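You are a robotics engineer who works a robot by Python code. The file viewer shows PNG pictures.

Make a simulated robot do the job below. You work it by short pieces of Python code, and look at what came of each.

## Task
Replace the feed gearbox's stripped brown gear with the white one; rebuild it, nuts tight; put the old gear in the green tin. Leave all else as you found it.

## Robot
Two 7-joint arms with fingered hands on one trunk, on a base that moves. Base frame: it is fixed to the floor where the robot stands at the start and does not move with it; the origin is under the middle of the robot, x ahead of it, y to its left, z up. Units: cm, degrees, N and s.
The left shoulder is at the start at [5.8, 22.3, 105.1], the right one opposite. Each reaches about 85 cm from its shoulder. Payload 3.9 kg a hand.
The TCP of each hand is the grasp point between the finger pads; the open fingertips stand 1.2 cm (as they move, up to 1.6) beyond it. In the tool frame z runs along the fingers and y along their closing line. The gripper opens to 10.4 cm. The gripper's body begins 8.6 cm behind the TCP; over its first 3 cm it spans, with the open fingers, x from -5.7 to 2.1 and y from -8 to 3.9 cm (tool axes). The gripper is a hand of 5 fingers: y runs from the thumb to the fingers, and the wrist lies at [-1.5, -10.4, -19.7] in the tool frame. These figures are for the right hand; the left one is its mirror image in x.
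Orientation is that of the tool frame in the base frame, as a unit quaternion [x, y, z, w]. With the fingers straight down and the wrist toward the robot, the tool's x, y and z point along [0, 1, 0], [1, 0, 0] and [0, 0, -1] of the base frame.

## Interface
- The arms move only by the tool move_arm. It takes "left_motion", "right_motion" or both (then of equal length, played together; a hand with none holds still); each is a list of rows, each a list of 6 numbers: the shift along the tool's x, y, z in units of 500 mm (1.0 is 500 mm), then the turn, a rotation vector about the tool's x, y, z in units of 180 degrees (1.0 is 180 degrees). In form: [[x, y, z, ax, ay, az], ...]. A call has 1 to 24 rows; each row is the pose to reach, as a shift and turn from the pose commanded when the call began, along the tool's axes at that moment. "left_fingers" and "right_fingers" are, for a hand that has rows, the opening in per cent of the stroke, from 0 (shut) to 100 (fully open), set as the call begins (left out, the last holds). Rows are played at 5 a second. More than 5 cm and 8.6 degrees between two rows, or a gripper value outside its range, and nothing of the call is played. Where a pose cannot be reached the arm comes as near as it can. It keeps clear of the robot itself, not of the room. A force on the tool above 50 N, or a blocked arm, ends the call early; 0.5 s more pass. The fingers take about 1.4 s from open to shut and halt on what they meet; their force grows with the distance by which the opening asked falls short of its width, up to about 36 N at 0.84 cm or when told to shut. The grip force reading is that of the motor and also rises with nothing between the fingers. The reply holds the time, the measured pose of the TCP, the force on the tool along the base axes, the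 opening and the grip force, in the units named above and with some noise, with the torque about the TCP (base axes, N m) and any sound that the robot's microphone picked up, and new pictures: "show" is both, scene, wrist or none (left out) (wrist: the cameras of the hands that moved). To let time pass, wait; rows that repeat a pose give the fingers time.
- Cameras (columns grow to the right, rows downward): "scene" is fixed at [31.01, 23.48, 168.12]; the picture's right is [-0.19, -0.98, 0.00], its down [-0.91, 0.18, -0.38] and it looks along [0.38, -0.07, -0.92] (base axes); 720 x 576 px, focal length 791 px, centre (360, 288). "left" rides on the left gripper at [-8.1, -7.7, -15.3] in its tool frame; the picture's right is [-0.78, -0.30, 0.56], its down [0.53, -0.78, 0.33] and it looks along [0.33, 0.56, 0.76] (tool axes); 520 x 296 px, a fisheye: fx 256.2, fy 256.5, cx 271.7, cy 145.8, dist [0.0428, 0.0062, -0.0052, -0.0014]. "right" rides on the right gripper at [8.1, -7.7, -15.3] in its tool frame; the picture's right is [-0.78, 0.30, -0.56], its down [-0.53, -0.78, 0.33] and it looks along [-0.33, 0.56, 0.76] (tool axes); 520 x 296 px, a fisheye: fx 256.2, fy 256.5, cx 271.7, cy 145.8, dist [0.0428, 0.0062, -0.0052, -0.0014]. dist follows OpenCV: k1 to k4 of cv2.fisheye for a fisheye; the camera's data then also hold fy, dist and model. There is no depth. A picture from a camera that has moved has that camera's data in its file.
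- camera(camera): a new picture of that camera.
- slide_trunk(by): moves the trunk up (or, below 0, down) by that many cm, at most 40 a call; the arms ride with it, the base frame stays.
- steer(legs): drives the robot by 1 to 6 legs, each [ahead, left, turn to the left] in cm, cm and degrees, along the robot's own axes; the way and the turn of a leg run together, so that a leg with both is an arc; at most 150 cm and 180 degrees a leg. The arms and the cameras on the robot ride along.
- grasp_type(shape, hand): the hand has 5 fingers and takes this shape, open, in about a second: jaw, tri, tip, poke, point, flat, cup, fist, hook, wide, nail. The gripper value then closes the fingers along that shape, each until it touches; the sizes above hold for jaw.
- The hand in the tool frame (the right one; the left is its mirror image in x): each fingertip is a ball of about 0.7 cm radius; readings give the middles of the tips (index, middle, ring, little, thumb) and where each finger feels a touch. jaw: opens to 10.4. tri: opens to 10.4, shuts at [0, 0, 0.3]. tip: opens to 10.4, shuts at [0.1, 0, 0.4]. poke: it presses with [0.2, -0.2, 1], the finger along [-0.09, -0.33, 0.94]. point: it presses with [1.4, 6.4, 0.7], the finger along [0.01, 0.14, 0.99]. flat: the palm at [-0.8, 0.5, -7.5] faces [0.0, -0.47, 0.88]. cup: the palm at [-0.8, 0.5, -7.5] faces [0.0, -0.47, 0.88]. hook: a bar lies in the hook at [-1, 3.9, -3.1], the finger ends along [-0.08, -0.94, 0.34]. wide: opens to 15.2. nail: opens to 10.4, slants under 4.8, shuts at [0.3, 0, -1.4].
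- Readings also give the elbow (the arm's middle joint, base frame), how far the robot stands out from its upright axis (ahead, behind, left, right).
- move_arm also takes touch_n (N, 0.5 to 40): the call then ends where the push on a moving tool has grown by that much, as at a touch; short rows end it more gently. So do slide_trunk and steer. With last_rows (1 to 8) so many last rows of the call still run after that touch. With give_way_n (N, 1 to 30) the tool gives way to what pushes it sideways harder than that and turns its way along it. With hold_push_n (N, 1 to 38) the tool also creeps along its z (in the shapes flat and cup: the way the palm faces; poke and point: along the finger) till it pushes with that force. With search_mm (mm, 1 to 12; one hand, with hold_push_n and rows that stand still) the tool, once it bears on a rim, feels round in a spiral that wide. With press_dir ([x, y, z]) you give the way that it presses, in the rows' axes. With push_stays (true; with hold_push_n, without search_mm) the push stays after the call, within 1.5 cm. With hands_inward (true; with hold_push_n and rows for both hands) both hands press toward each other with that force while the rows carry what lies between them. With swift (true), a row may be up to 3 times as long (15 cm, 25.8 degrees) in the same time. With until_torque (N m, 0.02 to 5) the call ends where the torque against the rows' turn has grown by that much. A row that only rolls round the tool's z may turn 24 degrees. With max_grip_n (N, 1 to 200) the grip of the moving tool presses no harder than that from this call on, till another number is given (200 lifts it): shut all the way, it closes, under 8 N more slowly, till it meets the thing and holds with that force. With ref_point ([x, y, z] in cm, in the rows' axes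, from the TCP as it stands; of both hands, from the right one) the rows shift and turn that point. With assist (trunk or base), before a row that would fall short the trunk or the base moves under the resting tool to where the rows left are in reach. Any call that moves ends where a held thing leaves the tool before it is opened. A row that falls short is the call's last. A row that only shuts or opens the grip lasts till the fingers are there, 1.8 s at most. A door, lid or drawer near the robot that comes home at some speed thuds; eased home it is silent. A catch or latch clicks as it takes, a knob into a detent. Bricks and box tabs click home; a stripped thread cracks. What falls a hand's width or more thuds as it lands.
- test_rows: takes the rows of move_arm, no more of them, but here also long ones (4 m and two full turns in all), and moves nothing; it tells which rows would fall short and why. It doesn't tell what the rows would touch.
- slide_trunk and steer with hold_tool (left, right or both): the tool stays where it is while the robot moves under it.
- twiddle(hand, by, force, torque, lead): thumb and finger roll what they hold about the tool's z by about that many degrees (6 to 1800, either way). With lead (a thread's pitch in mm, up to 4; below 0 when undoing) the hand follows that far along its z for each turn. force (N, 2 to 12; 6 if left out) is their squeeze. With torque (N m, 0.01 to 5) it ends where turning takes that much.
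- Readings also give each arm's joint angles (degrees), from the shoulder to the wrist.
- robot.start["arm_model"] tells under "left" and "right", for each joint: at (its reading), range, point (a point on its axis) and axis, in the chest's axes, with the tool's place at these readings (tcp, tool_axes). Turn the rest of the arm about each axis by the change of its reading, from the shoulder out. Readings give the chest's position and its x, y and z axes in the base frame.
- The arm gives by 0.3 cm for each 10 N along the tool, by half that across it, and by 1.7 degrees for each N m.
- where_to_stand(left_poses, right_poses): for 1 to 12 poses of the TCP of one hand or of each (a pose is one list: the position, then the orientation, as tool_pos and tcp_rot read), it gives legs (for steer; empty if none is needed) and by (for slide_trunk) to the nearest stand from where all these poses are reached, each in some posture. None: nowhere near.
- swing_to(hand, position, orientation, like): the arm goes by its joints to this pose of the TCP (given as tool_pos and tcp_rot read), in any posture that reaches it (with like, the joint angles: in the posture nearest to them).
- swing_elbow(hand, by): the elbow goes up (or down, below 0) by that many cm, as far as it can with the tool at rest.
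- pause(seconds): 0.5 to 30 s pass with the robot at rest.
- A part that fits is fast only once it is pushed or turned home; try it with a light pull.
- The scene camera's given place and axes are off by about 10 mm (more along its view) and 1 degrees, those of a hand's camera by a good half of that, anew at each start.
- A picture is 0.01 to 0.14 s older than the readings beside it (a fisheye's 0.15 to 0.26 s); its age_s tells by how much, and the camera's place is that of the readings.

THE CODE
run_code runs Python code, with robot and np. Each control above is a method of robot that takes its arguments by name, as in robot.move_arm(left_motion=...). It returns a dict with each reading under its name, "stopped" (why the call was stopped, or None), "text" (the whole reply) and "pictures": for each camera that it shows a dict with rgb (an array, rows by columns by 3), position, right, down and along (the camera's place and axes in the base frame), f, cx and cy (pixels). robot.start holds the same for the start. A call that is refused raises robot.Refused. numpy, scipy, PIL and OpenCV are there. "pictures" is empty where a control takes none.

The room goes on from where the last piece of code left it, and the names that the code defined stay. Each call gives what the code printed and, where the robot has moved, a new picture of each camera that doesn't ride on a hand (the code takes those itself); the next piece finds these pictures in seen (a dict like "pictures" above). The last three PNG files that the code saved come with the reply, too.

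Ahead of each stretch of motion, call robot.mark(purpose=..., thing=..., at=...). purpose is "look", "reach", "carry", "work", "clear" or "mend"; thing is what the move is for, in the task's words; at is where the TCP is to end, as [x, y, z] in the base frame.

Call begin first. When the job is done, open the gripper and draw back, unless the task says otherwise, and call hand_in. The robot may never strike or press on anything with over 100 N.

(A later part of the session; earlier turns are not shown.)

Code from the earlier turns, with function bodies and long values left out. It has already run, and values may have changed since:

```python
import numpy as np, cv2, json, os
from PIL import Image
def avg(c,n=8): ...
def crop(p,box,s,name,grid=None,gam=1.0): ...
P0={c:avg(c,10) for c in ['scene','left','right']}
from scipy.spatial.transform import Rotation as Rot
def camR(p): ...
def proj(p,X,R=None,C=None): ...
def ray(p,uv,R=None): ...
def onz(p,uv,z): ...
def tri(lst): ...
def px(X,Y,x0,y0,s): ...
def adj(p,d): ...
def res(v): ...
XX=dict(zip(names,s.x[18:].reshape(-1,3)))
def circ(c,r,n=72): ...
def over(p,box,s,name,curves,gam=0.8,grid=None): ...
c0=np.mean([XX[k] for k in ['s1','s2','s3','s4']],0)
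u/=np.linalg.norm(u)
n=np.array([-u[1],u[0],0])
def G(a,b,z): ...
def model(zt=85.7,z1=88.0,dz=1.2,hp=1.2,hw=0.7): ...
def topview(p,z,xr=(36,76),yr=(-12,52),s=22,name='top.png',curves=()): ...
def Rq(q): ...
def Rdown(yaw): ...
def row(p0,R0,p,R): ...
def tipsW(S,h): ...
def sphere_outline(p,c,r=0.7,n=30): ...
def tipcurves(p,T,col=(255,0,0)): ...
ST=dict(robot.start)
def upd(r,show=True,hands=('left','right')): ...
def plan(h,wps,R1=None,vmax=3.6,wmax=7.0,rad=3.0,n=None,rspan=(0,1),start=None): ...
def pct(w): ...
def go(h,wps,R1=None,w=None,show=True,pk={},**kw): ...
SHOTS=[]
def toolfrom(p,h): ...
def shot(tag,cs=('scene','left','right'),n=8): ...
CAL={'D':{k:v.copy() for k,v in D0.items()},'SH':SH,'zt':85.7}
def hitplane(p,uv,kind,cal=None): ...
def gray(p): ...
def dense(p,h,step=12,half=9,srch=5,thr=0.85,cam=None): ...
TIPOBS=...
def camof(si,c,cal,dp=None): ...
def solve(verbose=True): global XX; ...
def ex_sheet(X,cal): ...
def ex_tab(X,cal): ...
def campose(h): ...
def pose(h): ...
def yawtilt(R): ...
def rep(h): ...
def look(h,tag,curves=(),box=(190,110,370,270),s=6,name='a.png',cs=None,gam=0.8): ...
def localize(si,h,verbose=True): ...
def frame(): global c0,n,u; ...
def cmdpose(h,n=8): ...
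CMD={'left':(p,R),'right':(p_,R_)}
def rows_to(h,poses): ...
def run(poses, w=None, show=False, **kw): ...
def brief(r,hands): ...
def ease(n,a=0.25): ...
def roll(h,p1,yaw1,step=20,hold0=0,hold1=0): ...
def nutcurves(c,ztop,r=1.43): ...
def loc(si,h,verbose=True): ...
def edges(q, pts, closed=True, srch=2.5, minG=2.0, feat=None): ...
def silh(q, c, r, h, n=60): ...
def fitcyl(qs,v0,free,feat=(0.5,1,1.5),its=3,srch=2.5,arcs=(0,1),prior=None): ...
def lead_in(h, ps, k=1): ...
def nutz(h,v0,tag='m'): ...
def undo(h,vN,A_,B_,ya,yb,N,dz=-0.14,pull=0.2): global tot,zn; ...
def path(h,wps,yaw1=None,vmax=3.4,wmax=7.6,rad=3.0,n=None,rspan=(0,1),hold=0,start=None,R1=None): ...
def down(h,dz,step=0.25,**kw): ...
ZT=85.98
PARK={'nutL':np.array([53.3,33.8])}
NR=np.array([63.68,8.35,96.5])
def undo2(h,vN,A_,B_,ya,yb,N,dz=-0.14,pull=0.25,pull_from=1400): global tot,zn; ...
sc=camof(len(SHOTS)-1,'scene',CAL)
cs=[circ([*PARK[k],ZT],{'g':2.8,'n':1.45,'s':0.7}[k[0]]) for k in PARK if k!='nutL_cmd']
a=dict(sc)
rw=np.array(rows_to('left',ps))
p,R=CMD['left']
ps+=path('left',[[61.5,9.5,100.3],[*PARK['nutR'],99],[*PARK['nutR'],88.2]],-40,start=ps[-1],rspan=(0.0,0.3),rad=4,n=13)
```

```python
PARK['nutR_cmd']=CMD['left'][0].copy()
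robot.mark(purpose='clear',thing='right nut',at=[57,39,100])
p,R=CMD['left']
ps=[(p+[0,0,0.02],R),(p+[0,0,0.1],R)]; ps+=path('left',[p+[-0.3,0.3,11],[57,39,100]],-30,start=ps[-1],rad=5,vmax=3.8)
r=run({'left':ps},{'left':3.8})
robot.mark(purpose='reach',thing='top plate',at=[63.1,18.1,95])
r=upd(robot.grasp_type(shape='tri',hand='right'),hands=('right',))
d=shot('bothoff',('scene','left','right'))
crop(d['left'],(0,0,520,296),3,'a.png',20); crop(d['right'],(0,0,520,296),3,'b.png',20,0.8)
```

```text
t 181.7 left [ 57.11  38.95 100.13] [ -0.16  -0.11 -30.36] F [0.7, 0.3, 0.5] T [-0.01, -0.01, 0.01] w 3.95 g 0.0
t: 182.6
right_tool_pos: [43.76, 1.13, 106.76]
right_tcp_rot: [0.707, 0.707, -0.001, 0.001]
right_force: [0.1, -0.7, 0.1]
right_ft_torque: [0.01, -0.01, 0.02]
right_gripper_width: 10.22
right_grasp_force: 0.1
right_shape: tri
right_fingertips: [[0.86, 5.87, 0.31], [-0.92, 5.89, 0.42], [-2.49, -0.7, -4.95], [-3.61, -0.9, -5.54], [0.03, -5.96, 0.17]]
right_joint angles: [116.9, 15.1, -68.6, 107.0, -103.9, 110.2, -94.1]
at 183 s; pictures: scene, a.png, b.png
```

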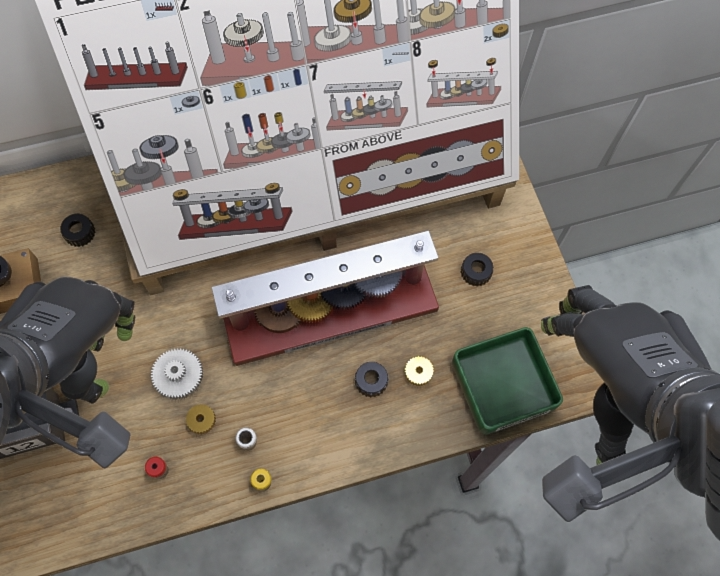

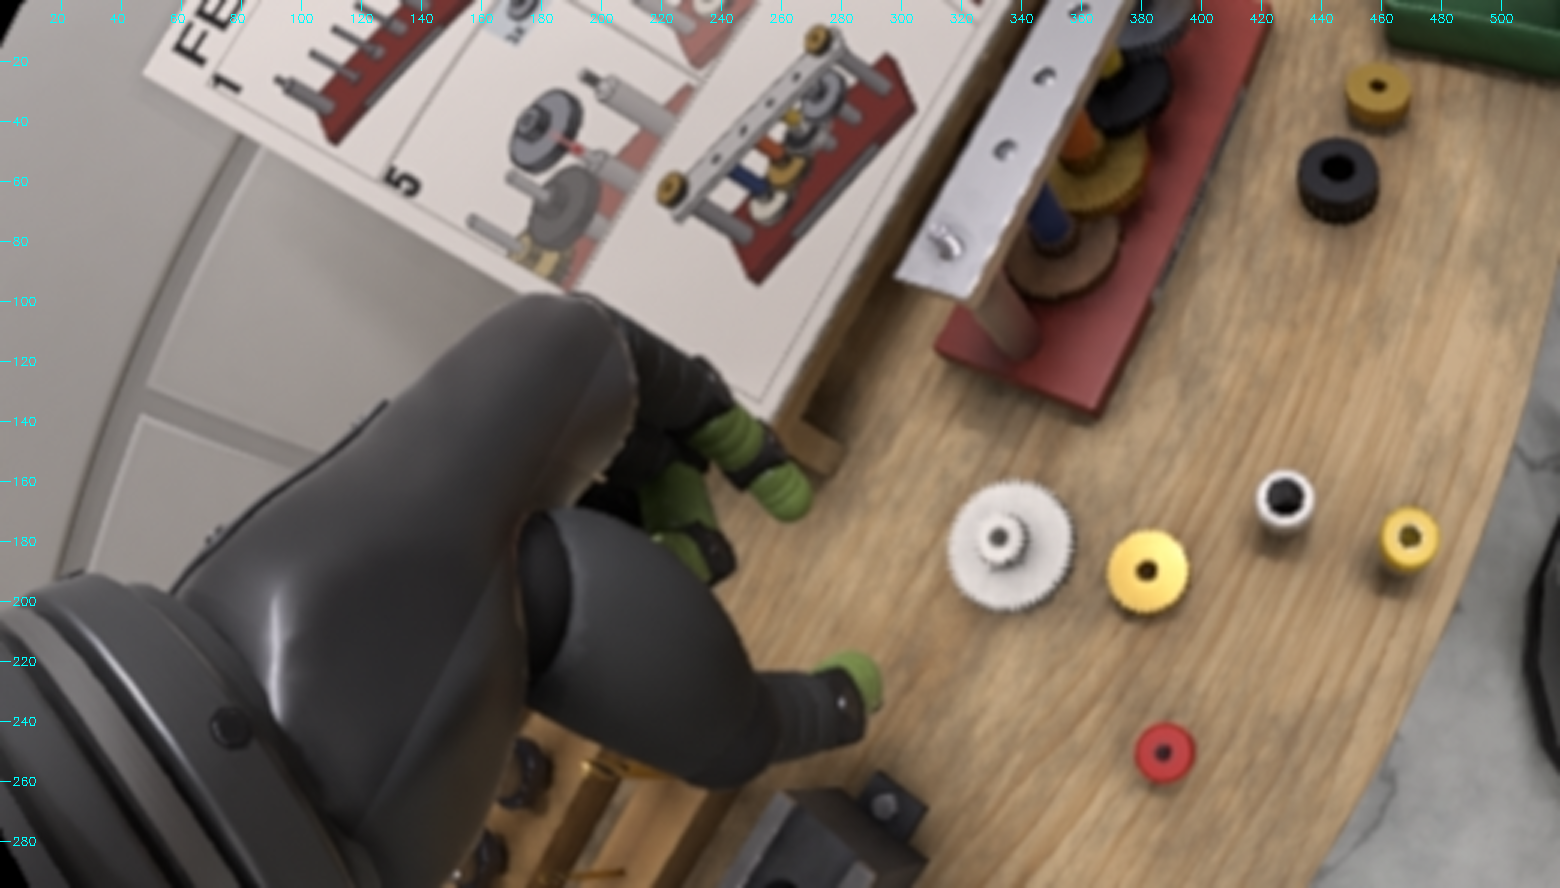

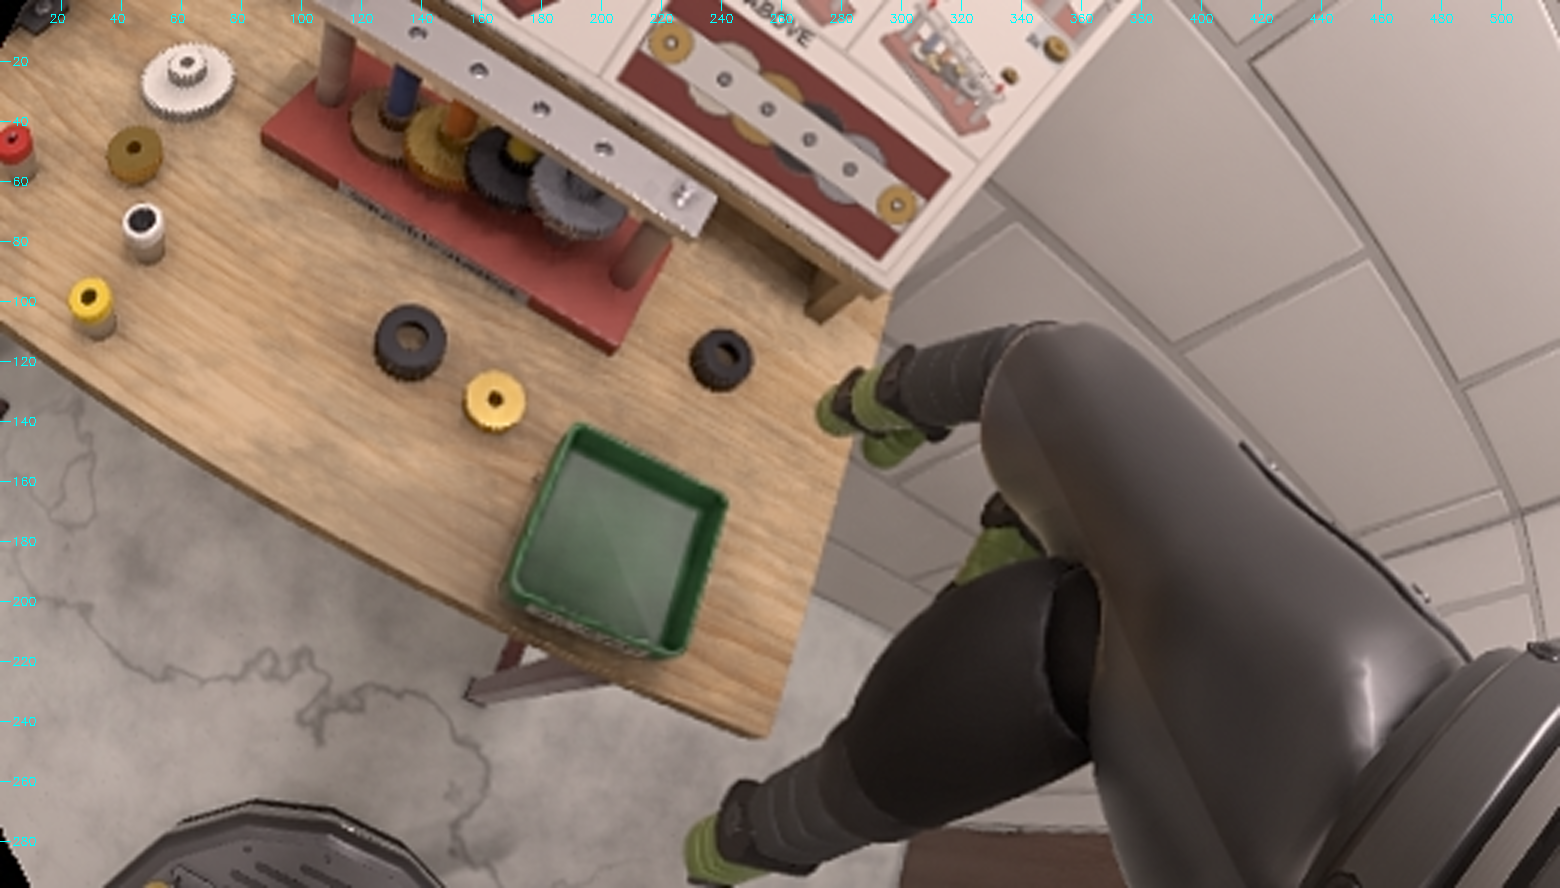

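```python
YG=float(np.degrees(np.arctan2(n[1],n[0]))); print(YG)
CMD['right']=cmdpose('right')[:2]
ps=path('right',[G(0,-1,103),G(0,0,99)],YG,rad=4,hold=1)
print(robot.test_rows(right_motion=rows_to('right',ps+[(G(0,0,95),Rdown(YG))]))['text'].split('\n')[0])
r=run({'right':ps},{'right':5.4}); print(r['right_joint angles'],r['right_fingertips'])
d=shot('abovePlate',('scene','left','right')); si=len(SHOTS)-1
q,pt,Rt=loc(si,'right'); T=pt+np.array(d['st']['right_fingertips'])@Rt.T
over(q,(0,0,520,296),3,'a.png',tipcurves(q,T[[0,1,4]])+[circ(XX[k],0.42,20) for k in ['s1','s2','s3','s4']],grid=20)
crop(d['left'],(240,0,480,148),6,'b.png',20)
```

```text
3.1461589008738406
right hand would fall short: row 10, 11, 12, 13 (row 10: the arm would meet the robot's body; short by 1.7 cm and 0.0 degrees; another posture of the arm reaches the last pose; with assist the robot looks for a place from which the rows are in reach)
t 185.9 right [ 61.49  17.35 102.21] [-0.05 -0.11  2.49] F [0.8, -0.5, 0.4] T [-0.01, -0.04, 0.02] w 5.32 g 0.0
    ["right hand out of reach, approached as far as the arm can: row 10 (row 10: the arm would meet the robot's body; short by 1.7 cm and 0.0 degrees)"]
[117.5, -20.0, -87.1, 37.2, -107.1, 80.2, -124.1] [[0.89, 3.35, 0.39], [-0.95, 3.37, 0.43], [-2.51, -0.71, -5.47], [-3.6, -0.79, -6.19], [-0.02, -3.47, 0.31]]
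loc 40 right 399 dp [-0.04 -0.09  0.11 -0.03 -0.07  0.  ] tool [ 61.59  17.41 102.12] [-0.   -0.05  2.5 ]
at 186 s; pictures: scene, a.png, b.png
```

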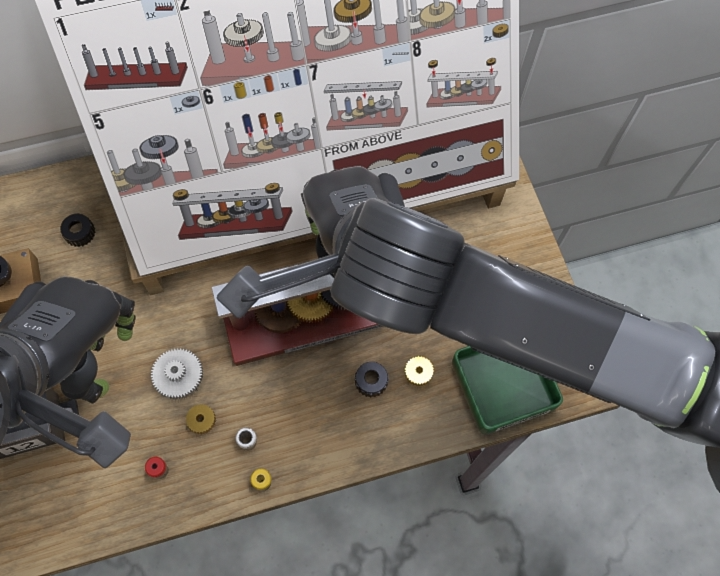

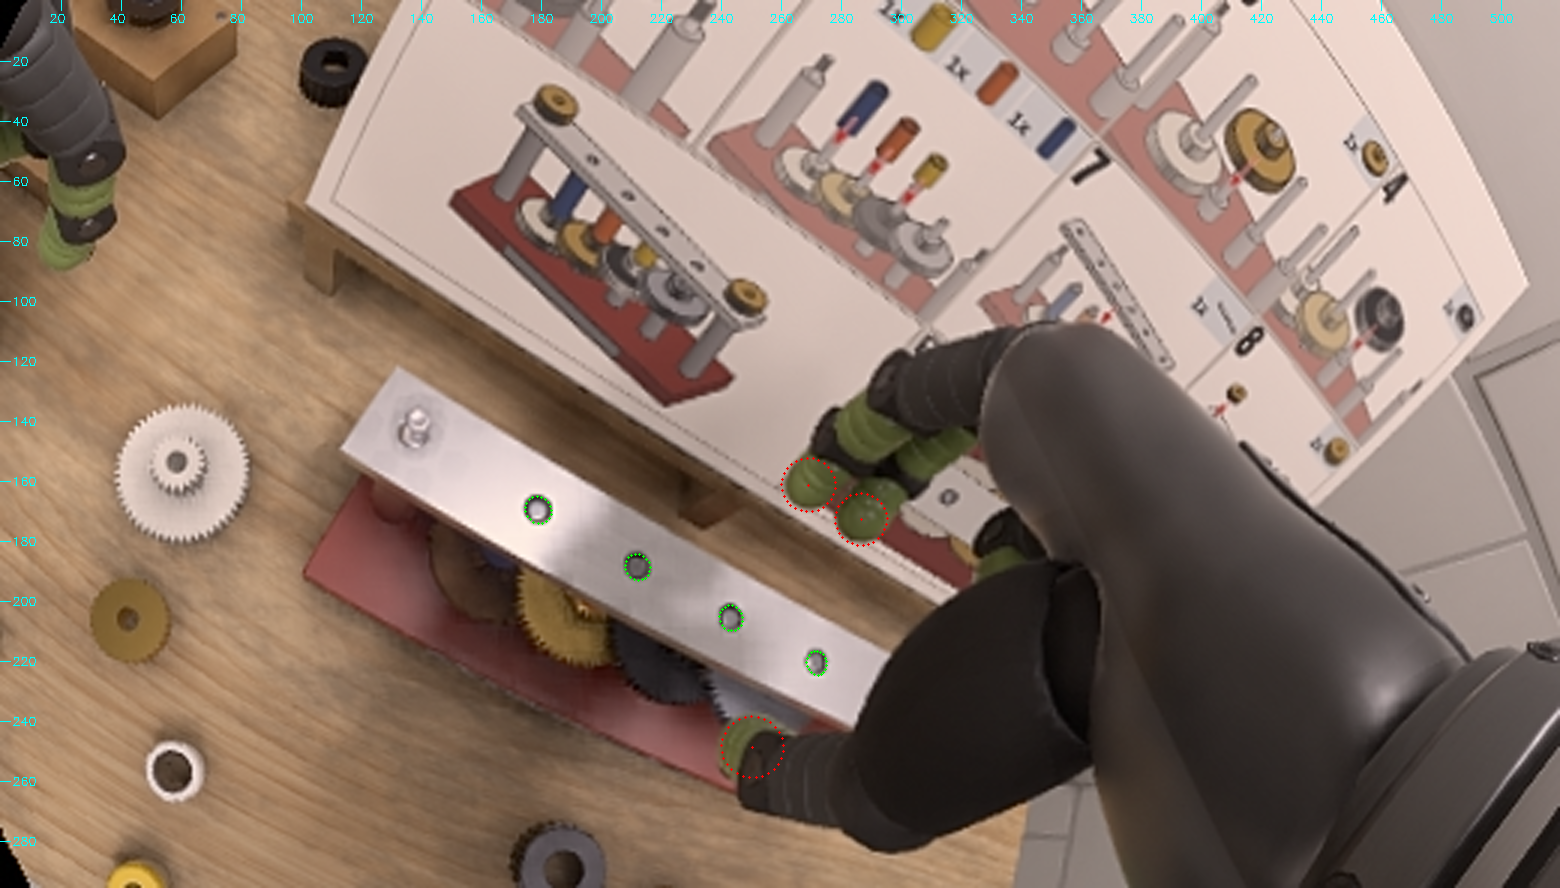

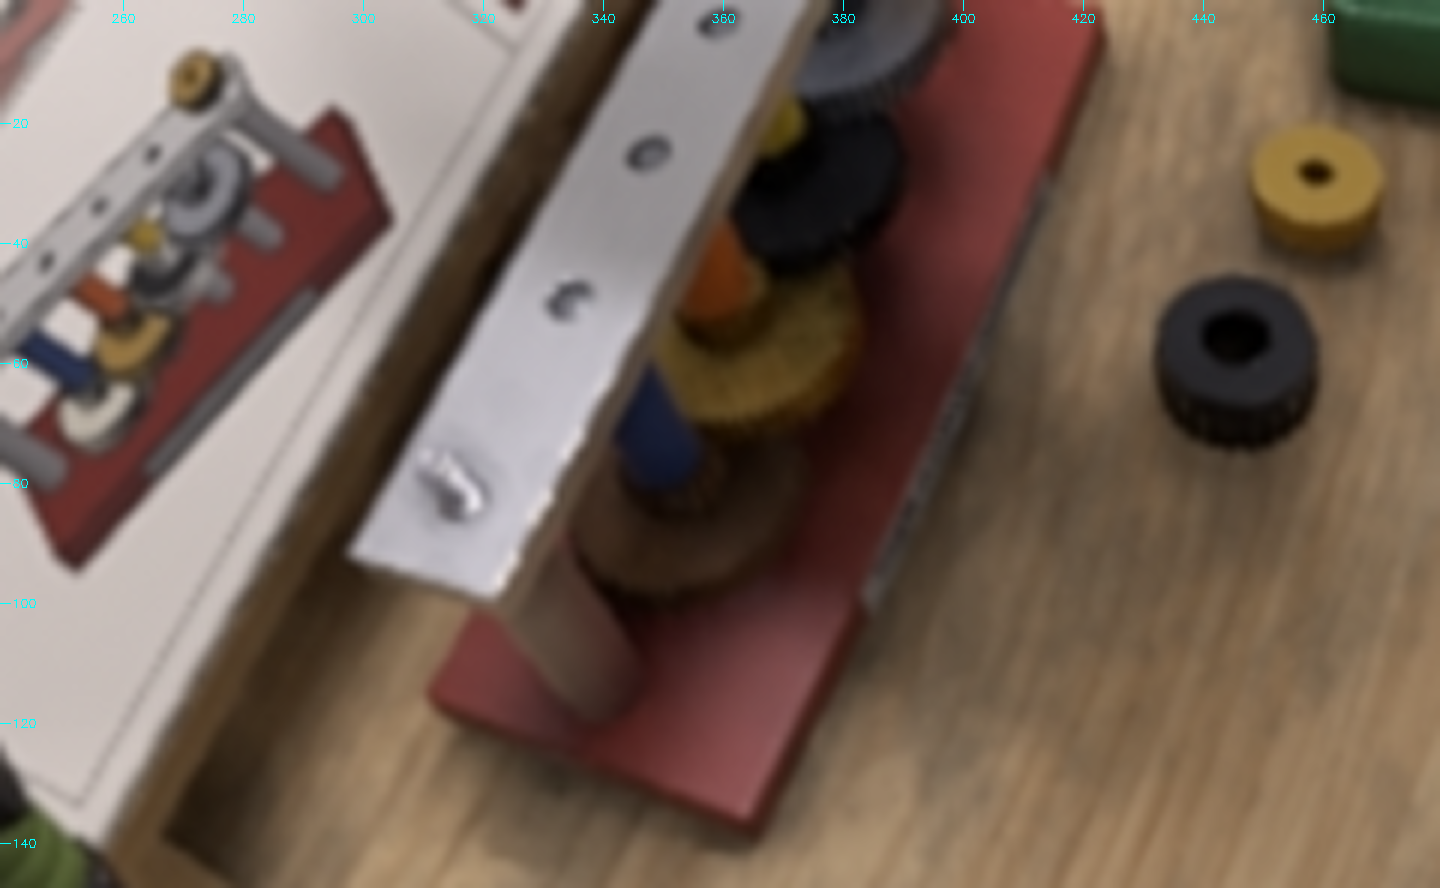

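```python
print(CMD['right'][0],ST['right_elbow'],ST['chest position'],ST['trunk travel left (down, up)'])
def tst(h,ps): return robot.test_rows(**{h+'_motion':rows_to(h,ps)})['text'].split('\n')[0]
for z in [99,97,95]:
    print(z,tst('right',[(G(0,0,z),Rdown(YG))]))
def pq(p,R): return [float(x) for x in list(p)+list(Rot.from_matrix(R).as_quat())]
print(robot.where_to_stand(right_poses=[pq(G(0,0,z),Rdown(YG)) for z in (95,99)]+[pq(G(-1,1,z),Rdown(YG)) for z in (95,99)])['text'])
print(robot.where_to_stand(right_poses=[pq(G(-3,3,z),Rdown(YG)) for z in (95,100)])['text'])
```

```text
[ 61.59  17.39 102.26] [33.97, -9.18, 115.27] [1.79, 0.45, 106.35] [-18.3, 20.8]
99 right hand would fall short: row 1 (row 1: the arm would meet the robot's body; short by 1.8 cm and 0.0 degrees; no clear posture reaches the last pose from here; it does with the base 10.0 cm ahead and 0.0 to the left; it does with the tool turned by [11.0, -10.0, 0.0] degrees about the base axes; with assist the robot looks for a place from which the rows are in reach)
97 every row is in reach
95 every row is in reach
legs: [[7.5, 15.0, 0.0]]
by: 0.0
legs: [[15.0, 7.5, 0.0]]
by: 0.0
at 186 s; pictures: scene
```

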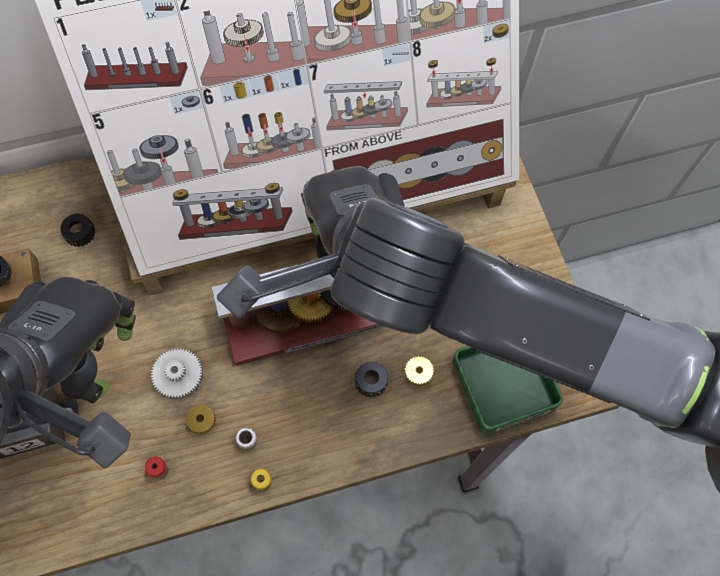

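```python
def ok(h,ps):
    t=tst(h,ps); return 'ok' if t.startswith('every') else t[t.find('(')+1:][:70]
for s in [(3,3),(5,0),(5,4),(6,6),(8,4)]:
    s=np.array([*s,0.]); print('shift',s)
    print('  R',[ok('right',[(G(0,0,z)-s+e,Rdown(YG)) for z in (100,95)]) for e in (np.zeros(3),np.array([1.5,1.5,0]))])
    print('  L nutR',ok('left',[(np.array([60,20,102])-s,Rdown(-30)),(NR-s,Rdown(-30)),(NR-s,Rdown(-95))]))
    print('  L park',[ok('left',[(np.array([*PARK[k],100])-s,Rdown(0)),(np.array([*PARK[k],88])-s,Rdown(0))]) for k in ['g1','sp2']])
```

```text
shift [3. 3. 0.]
  R ['ok', 'ok']
  L nutR row 2: the arm would meet the other arm; short by 13.7 cm and 0.0 degr
  L park ['ok', 'ok']
shift [5. 0. 0.]
  R ['ok', 'ok']
  L nutR row 2: the arm would meet the other arm; short by 9.2 cm and 0.0 degre
  L park ['ok', 'ok']
shift [5. 4. 0.]
  R ['ok', 'ok']
  L nutR row 1: the arm would meet the other arm; short by 0.6 cm and 0.0 degre
  L park ['ok', 'ok']
shift [6. 6. 0.]
  R ['ok', 'ok']
  L nutR row 1: the arm would meet the other arm; short by 2.0 cm and 0.0 degre
  L park ['ok', 'ok']
shift [8. 4. 0.]
  R ['ok', 'ok']
  L nutR row 2: the arm would meet the other arm; short by 10.9 cm and 0.0 degr
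  L park ['ok', 'ok']
at 186 s; pictures: scene
```

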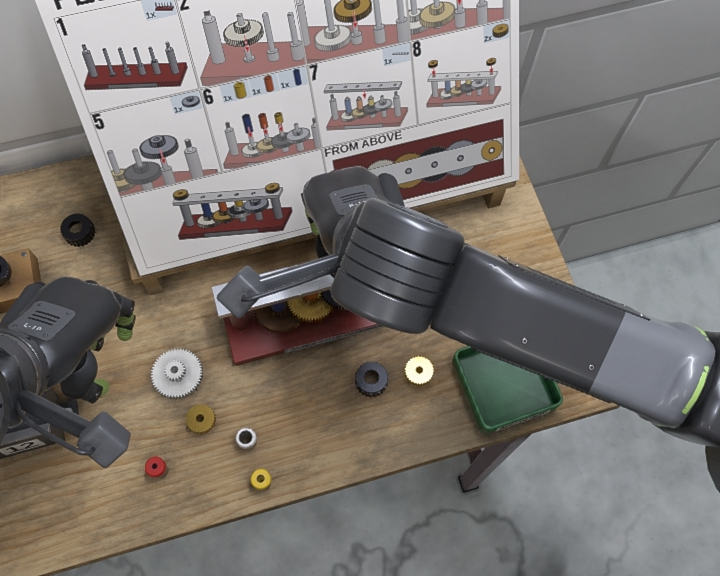

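```python
r=upd(robot.steer(legs=[[3.5,3.0,0]],hold_tool='right'),False); brief(r,('left','right')); print(r['robot x, y, heading'],r['right_joint angles'])
CMD['right']=cmdpose('right')[:2]; CMD['left']=cmdpose('left')[:2]; print(CMD['right'][0],CMD['left'][0])
def safe(h,ps,w=None,**kw):
    t=tst(h,ps)
    if not t.startswith('every'): raise RuntimeError(t)
    return run({h:ps},{h:w} if w is not None else None,**kw)
r=safe('right',path('right',[G(0,0,100),G(0,0,97.2)],YG,rad=2,vmax=1.8,hold=1))
d=shot('abovePlate2',('scene','left','right')); si=len(SHOTS)-1
q,pt,Rt=loc(si,'right'); loc(si,'left'); T=pt+np.array(d['st']['right_fingertips'])@Rt.T
over(q,(120,100,360,290),5,'a.png',tipcurves(q,T[[0,1,4]])+[circ(XX[k],0.42,20) for k in ['s1','s2','s3','s4']],grid=20)
ql=camof(si,'left',CAL)
over(ql,(240,0,480,180),6,'b.png',tipcurves(ql,T[[0,1,4]]),grid=20)
```

```text
t 187.9 left [ 60.73  41.97 100.11] [ -0.2   -0.08 -30.26] F [-0.2, -0.1, 0.4] T [-0.03, 0.01, 0.02] w 3.95 g 0.1
t 187.9 right [ 61.75  17.33 102.37] [-0.06 -0.08  2.68] F [0.7, 0.2, -0.3] T [0.0, -0.01, -0.01] w 5.32 g 0.2
[3.52, 3.14, -0.1] [118.5, -8.8, -87.2, 59.8, -107.2, 84.4, -113.1]
[ 61.65  17.4  102.28] [ 60.48  41.99 100.02]
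t 189.3 right [63.19 18.13 97.37] [-0.15 -0.04  3.18] F [0.5, -0.4, -0.1] T [-0.03, 0.0, 0.0] w 5.32 g 0.1
loc 41 right 451 dp [-0.06  0.16  0.15 -0.12 -0.05 -0.  ] tool [63.09 18.03 97.16] [-0.15  0.08  3.13]
loc 41 left 270 dp [-0.1  -0.01 -0.11  0.18 -0.03 -0.04] tool [ 60.62  42.02 100.13] [ -0.2   -0.16 -30.33]
at 189 s; pictures: scene, a.png, b.png
```

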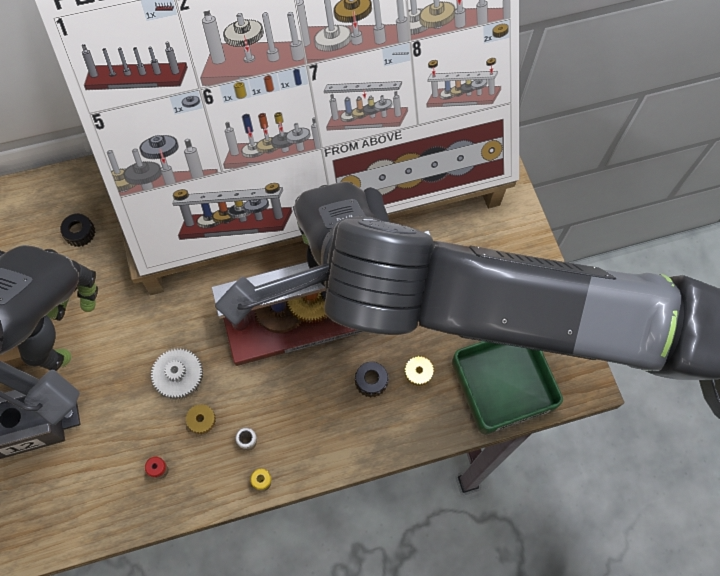

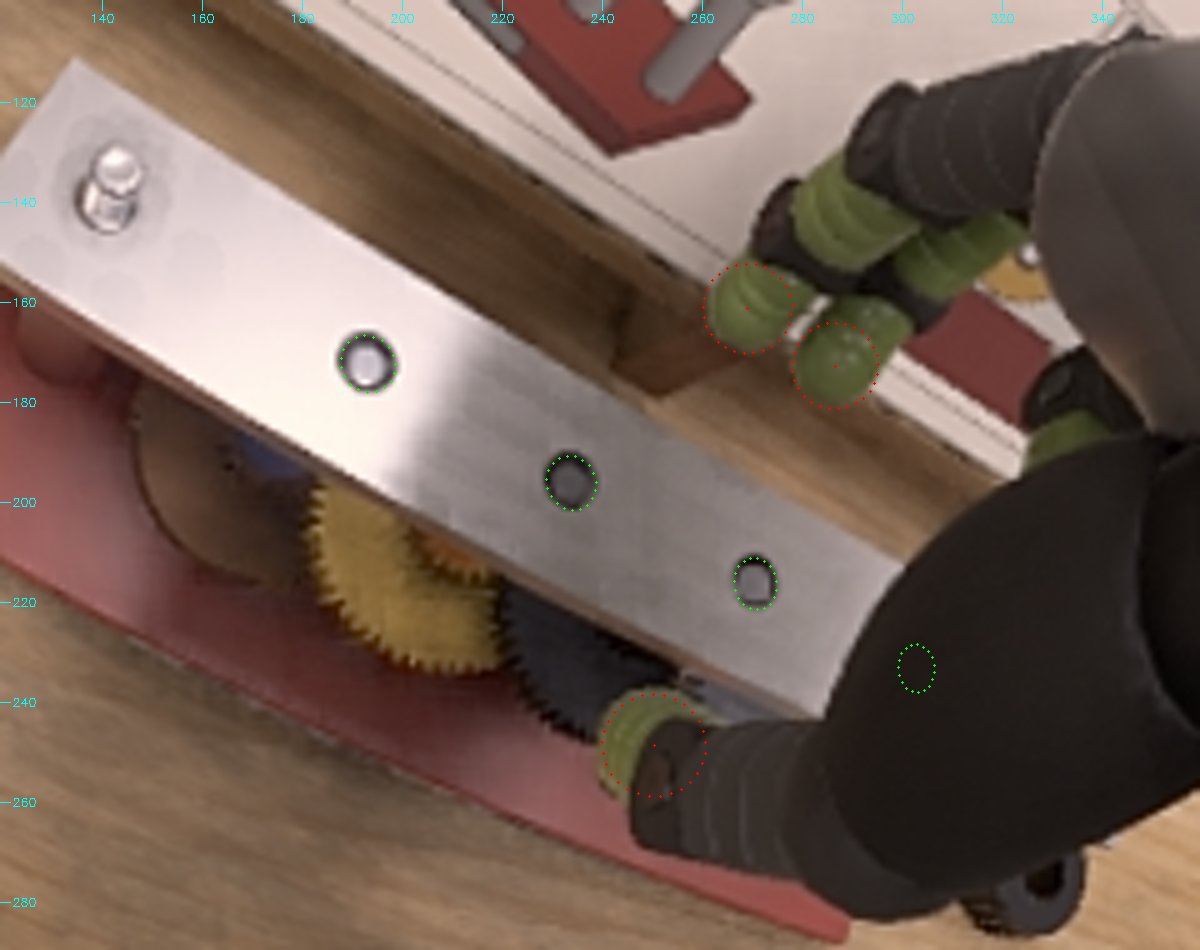

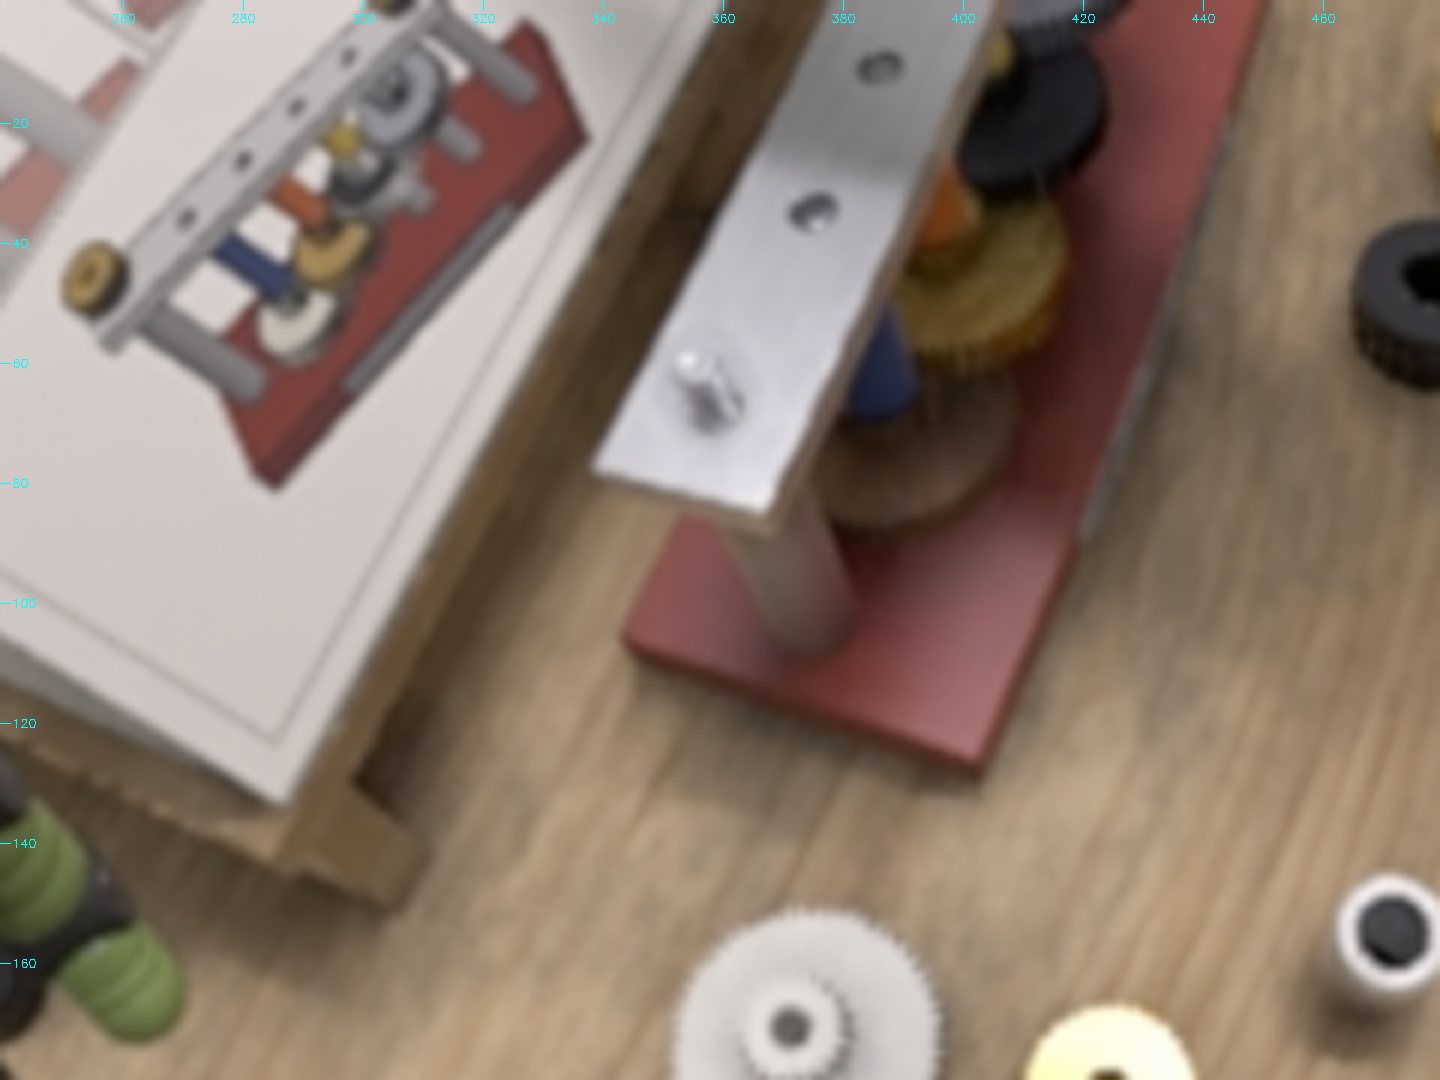

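```python
tags={s_['tag']:i for i,s_ in enumerate(SHOTS)}; print(tags)
iA,iB=tags['abovePlate'],tags['abovePlate2']
SHOTS[iA]['obs']={'right':dict(s1=px(538,510,0,0,3),s2=px(637,567,0,0,3),s3=px(731,617,0,0,3),s4=px(816,662,0,0,3),wg=px(177,461,0,0,3),pFL=px(342,449,0,0,3),bFL=px(304,573,0,0,3))}
SHOTS[iB]['obs']={'right':dict(s1=px(367,362,120,100,5),s2=px(571,481,120,100,5),s3=px(755,581,120,100,5))}
for i,c in [(iA,'right'),(iB,'right'),(tags['aboveR'],'left'),(tags['nutLdown'],'left'),(tags['back2'],'left'),(iB,'left')]:
    SHOTS[i].setdefault('dense',{})[c]=dense(SHOTS[i][c],c,cam=camof(i,c,CAL),step=12,thr=0.85)
TIPOBS+=[(iB,'right',0,px(749,306,120,100,5),1.0),(iB,'right',1,px(837,365,120,100,5),1.0)]
dpall=dict(CAL['dp']); solve(); frame(); print(c0,u)
i=tags['nutLdown']; q=camof(i,'left',CAL); zp=c0[2]
over(q,(220,0,320,70),14,'a.png',[np.array([G(a,-1.6,zp) for a in np.arange(-11.4,-6,0.1)]),np.array([G(-11.4,b,zp) for b in np.arange(-1.6,1.61,0.1)]),(np.array([G(a,-1.6,zp-0.6) for a in np.arange(-11.4,-6,0.1)]),(255,0,255)),(np.array([G(a,-1.6,zp-1.0) for a in np.arange(-11.4,-6,0.1)]),(0,255,255))],grid=10)
```

```text
{'start': 0, 'aboveL': 1, 'atL': 2, 'tw1': 3, 'back1': 4, 'fw1': 5, 'back2': 6, 'm': 37, 'nutLdown': 22, 'nutLparked': 23, 'aboveR': 24, 'layout': 38, 'bothoff': 39, 'abovePlate': 40, 'abovePlate2': 41}
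0 scene rms 0.16 {}
0 left rms 0.17 {'bFL': [-0.6, -0.1]}
0 right rms 0.30 {'bFR': [1.1, 0.8], 't2': [1.0, 0.1]}
1 left rms 0.21 {'q1': [-0.6, 0.2]}
2 left rms 0.45 {'wg': [-0.6, -1.2], 'pFL': [-1.2, 0.3]}
3 left rms 0.13 {}
40 right rms 0.18 {}
41 right rms 0.19 {}
0 left sheet 31 med 0.06
0 left table 119 med 0.03
0 right sheet 68 med 0.07
0 right table 88 med 0.04
1 left sheet 359 med 0.04
1 left table 77 med 0.03
2 left sheet 265 med 0.08
2 left table 76 med 0.08
3 left sheet 237 med 0.13
3 left table 39 med 0.04
6 left sheet 175 med 0.04
6 left table 130 med 0.05
22 left sheet 3 med 0.09
22 left table 188 med 0.04
24 left sheet 10 med 0.15
24 left table 82 med 0.05
40 right sheet 195 med 0.09
40 right table 81 med 0.04
41 left sheet 75 med 0.04
41 left table 104 med 0.05
41 right sheet 220 med 0.10
41 right table 89 med 0.05
tip 0 left 0 [-0.54  0.82]
tip 0 left 1 [-2.09  0.14]
tip 0 left 2 [-0.68  1.6 ]
tip 0 left 4 [-4.36 -0.35]
tip 0 right 0 [-0.3   0.68]
tip 0 right 1 [-0.35  0.02]
tip 0 right 2 [0.81 1.12]
tip 0 right 4 [-0.37  0.44]
tip 1 left 0 [-0.36  0.89]
tip 41 right 0 [-0.   0.2]
tip 41 right 1 [ 0.   -0.04]
D {'scene': array([ 0.33, -0.83,  0.13, -0.27,  1.55,  1.29]), 'left': array([ 0.02, -0.12,  0.  , -0.3 ,  0.48, -0.21]), 'right': array([ 0.47, -0.67,  0.5 ,  0.02, -0.09,  0.12])} zt 85.92877891371121 [71.22 -0.06  0.58]
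dp {(0, 'left'): array([ 0.05,  0.05,  0.01, -0.07, -0.05,  0.05]), (0, 'right'): array([ 0.07, -0.02, -0.06,  0.05,  0.04, -0.01]), (1, 'left'): array([ 0.15, -0.01,  0.08, -0.01,  0.02, -0.07]), (2, 'left'): array([ 0.06,  0.01,  0.02,  0.  ,  0.05, -0.01]), (3, 'left'): array([-0.03, -0.03, -0.01, -0.01,  0.04,  0.1 ]), (6, 'left'): array([-0.02,  0.01, -0.04,  0.01,  0.01,  0.09]), (22, 'left'): array([-0.08, -0.05, -0.01,  0.01, -0.01, -0.04]), (24, 'left'): array([ 0.04, -0.01,  0.03, -0.  ,  0.01, -0.08]), (40, 'right'): array([-0.01, -0.1 ,  0.01,  0.01, -0.03,  0.01]), (41, 'left'): array([-0.06, -0.02, -0.09,  0.12, -0.06, -0.  ]), (41, 'right'): array([-0.03,  0.15,  0.05, -0.06, -0.01, -0.  ])}
sdD [0.08 0.06 0.14 0.04 0.05 0.11 0.05 0.04 0.07 0.07 0.05 0.09 0.05 0.05 0.08 0.08 0.06 0.09]
sd s2 [0.04 0.03 0.09]
nL [62.49 27.87 96.69]
s1 [62.84 23.48 95.06]
s2 [63.05 19.88 95.05]
s3 [63.27 16.29 95.05]
s4 [63.47 12.68 95.05]
nR [63.72  8.32 96.59]
bFL [58.37 29.24 87.24]
bFR [59.79  6.44 87.24]
wg [58.79 35.48 87.94]
[4.407, 3.602, 3.6, 3.617, 4.365, 22.842]
[63.16 18.08 95.05] [ 0.06 -1.    0.  ]
at 189 s; pictures: a.png
```

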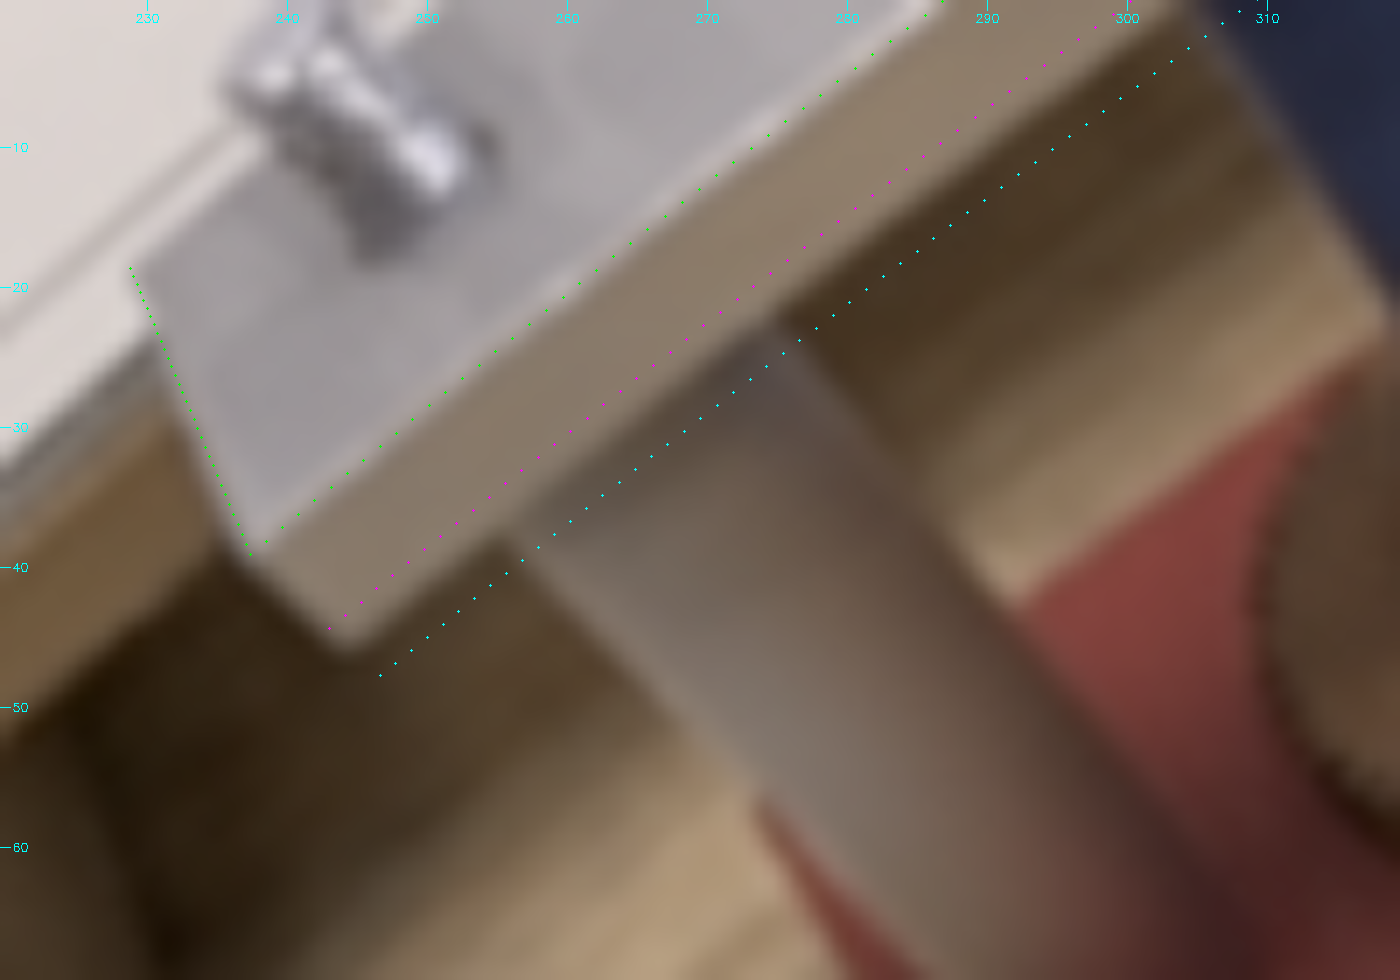

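```python
CAL['dp']={**dpall,**CAL['dp']}
YG=float(np.degrees(np.arctan2(n[1],n[0]))); ZT=CAL['zt']; print(YG)
r=safe('right',path('right',[G(0,0.03,94.97)],YG,vmax=1.0),w=4.2)
r=safe('right',[(CMD['right'][0]+[0,0,0.001*i],CMD['right'][1]) for i in (1,2,3,4)],w=0,max_grip_n=18); print(r['right_fingertips'])
d=shot('plateGrip',('scene','left','right')); si=len(SHOTS)-1
q,pt,Rt=loc(si,'right'); T=pt+np.array(d['st']['right_fingertips'])@Rt.T
print([pt+Rt@np.array(t) for t in r['right_touch'] if t is not None])
over(q,(120,100,360,290),5,'a.png',tipcurves(q,T[[0,1,4]])+[circ(XX[k],0.42,20) for k in ['s1','s2','s3','s4']],grid=20)
```

```text
3.335496558276312
t 190.4 right [63.36 18.12 94.96] [-0.27  0.07  3.16] F [-0.6, 0.2, -0.2] T [0.01, -0.02, 0.0] w 4.25 g 0.0
t 192.2 right [63.22 18.11 94.98] [-0.15 -0.05  3.3 ] F [1.3, 0.8, 0.1] T [0.02, -0.02, -0.01] w 2.8 g 18.3 right_mean force=[0.77, 0.58, 0.19] right_touch=[[0.84, 1.43, 0.33], [-0.87, 1.64, 0.27], None, None, [-0.05, -1.6, 0.22]]
[[0.83, 2.02, 0.35], [-0.96, 2.09, 0.27], [-2.39, -0.66, -6.17], [-3.58, -0.8, -6.82], [-0.04, -2.15, 0.18]]
loc 42 right 461 dp [-0.03  0.09 -0.   -0.09  0.02  0.1 ] tool [63.11 18.07 94.93] [-0.13 -0.02  3.16]
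[array([64.49, 18.99, 94.6 ]), array([64.8 , 17.3 , 94.66]), array([61.52, 17.94, 94.71])]
at 192 s; pictures: scene, a.png
```

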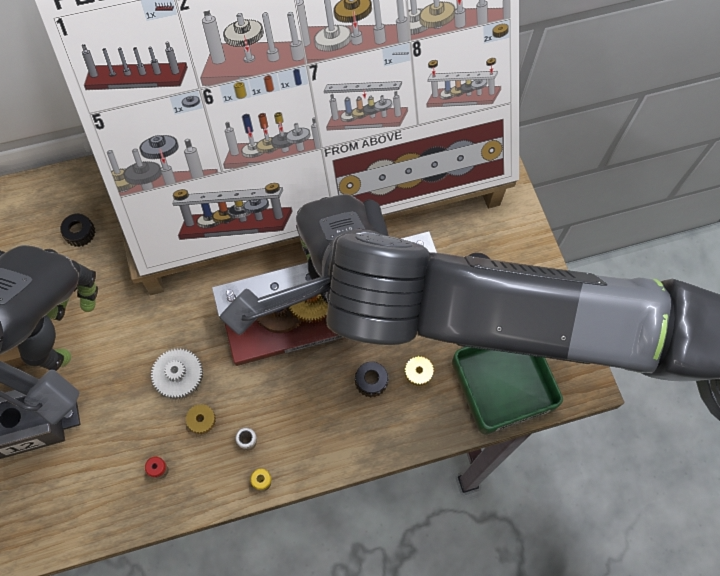

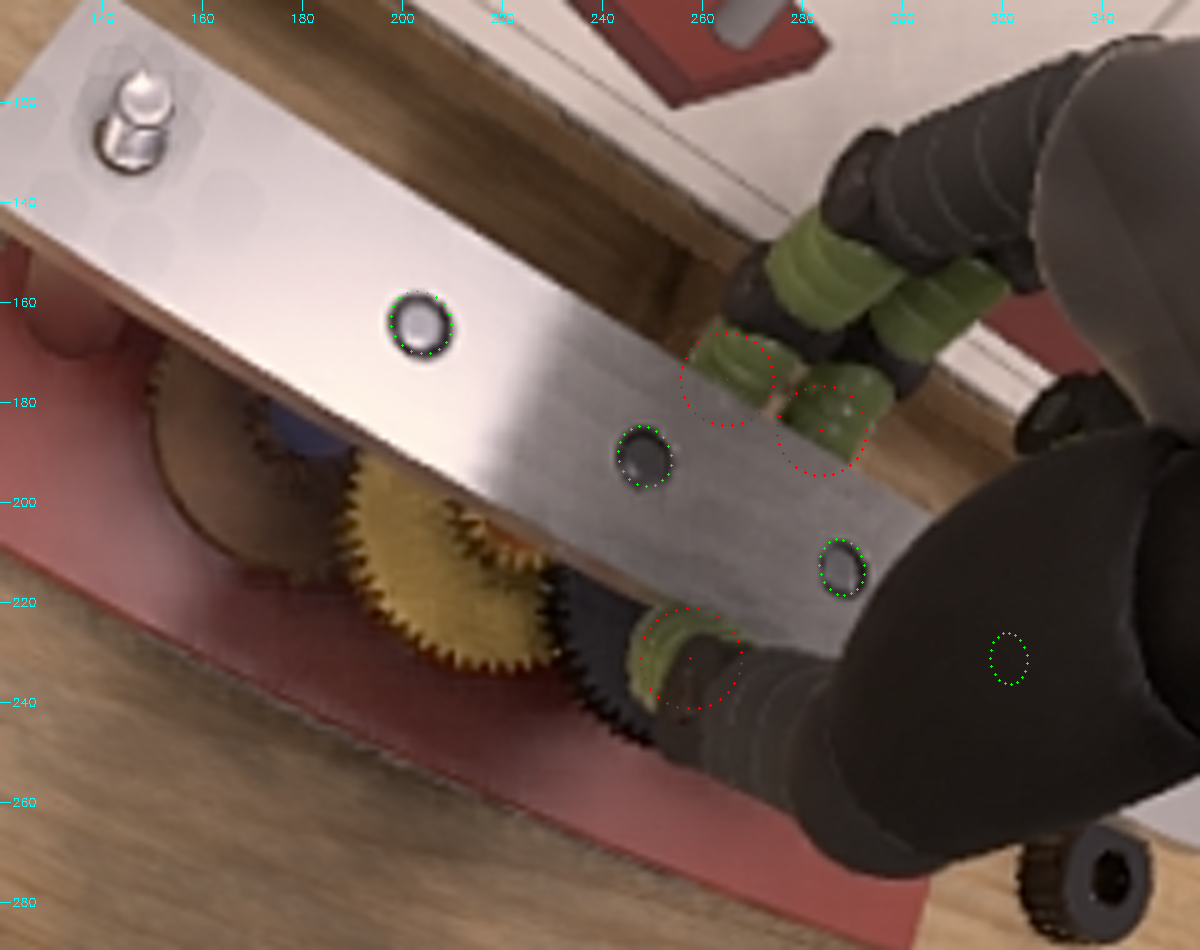

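```python
PARK['plate_cmd']=CMD['right']
robot.mark(purpose='carry',thing='top plate',at=[63.2,18.1,98.6])
p,R=CMD['right']
r=safe('right',[(p+[0,0,z],R) for z in (0.15,0.4,0.75,1.15,1.6,2.05,2.5,3.0,3.5,3.5)],touch_n=9); print(r['right_fingertips'])
d=shot('plateUp',('scene','left','right')); si=len(SHOTS)-1
q,pt,Rt=loc(si,'right')
a=crop(SHOTS[tags['abovePlate2']+1]['right'],(100,80,360,260),4,None,20,0.8); b=crop(d['right'],(100,80,360,260),4,None,20,0.8)
Image.fromarray(np.vstack([a,b])).save('a.png'); crop(d['left'],(280,0,480,150),6,'b.png',20,0.8)
```

```text
t 194.4 right [63.21 18.05 98.38] [-0.16  0.1   3.18] F [0.2, 0.2, -0.3] T [-0.02, -0.02, 0.0] w 2.75 g 17.4 right_touch=[[0.78, 1.48, 0.45], [-0.93, 1.5, 0.29], None, None, [0.0, -1.7, 0.27]]
[[0.83, 2.02, 0.35], [-0.96, 2.09, 0.27], [-2.5, -0.5, -6.49], [-3.74, -0.52, -6.96], [-0.01, -2.13, 0.16]]
loc 43 right 451 dp [-0.05  0.02  0.04  0.02  0.02  0.06] tool [63.21 18.07 98.32] [-0.13  0.06  3.14]
at 194 s; pictures: scene, a.png, b.png
```

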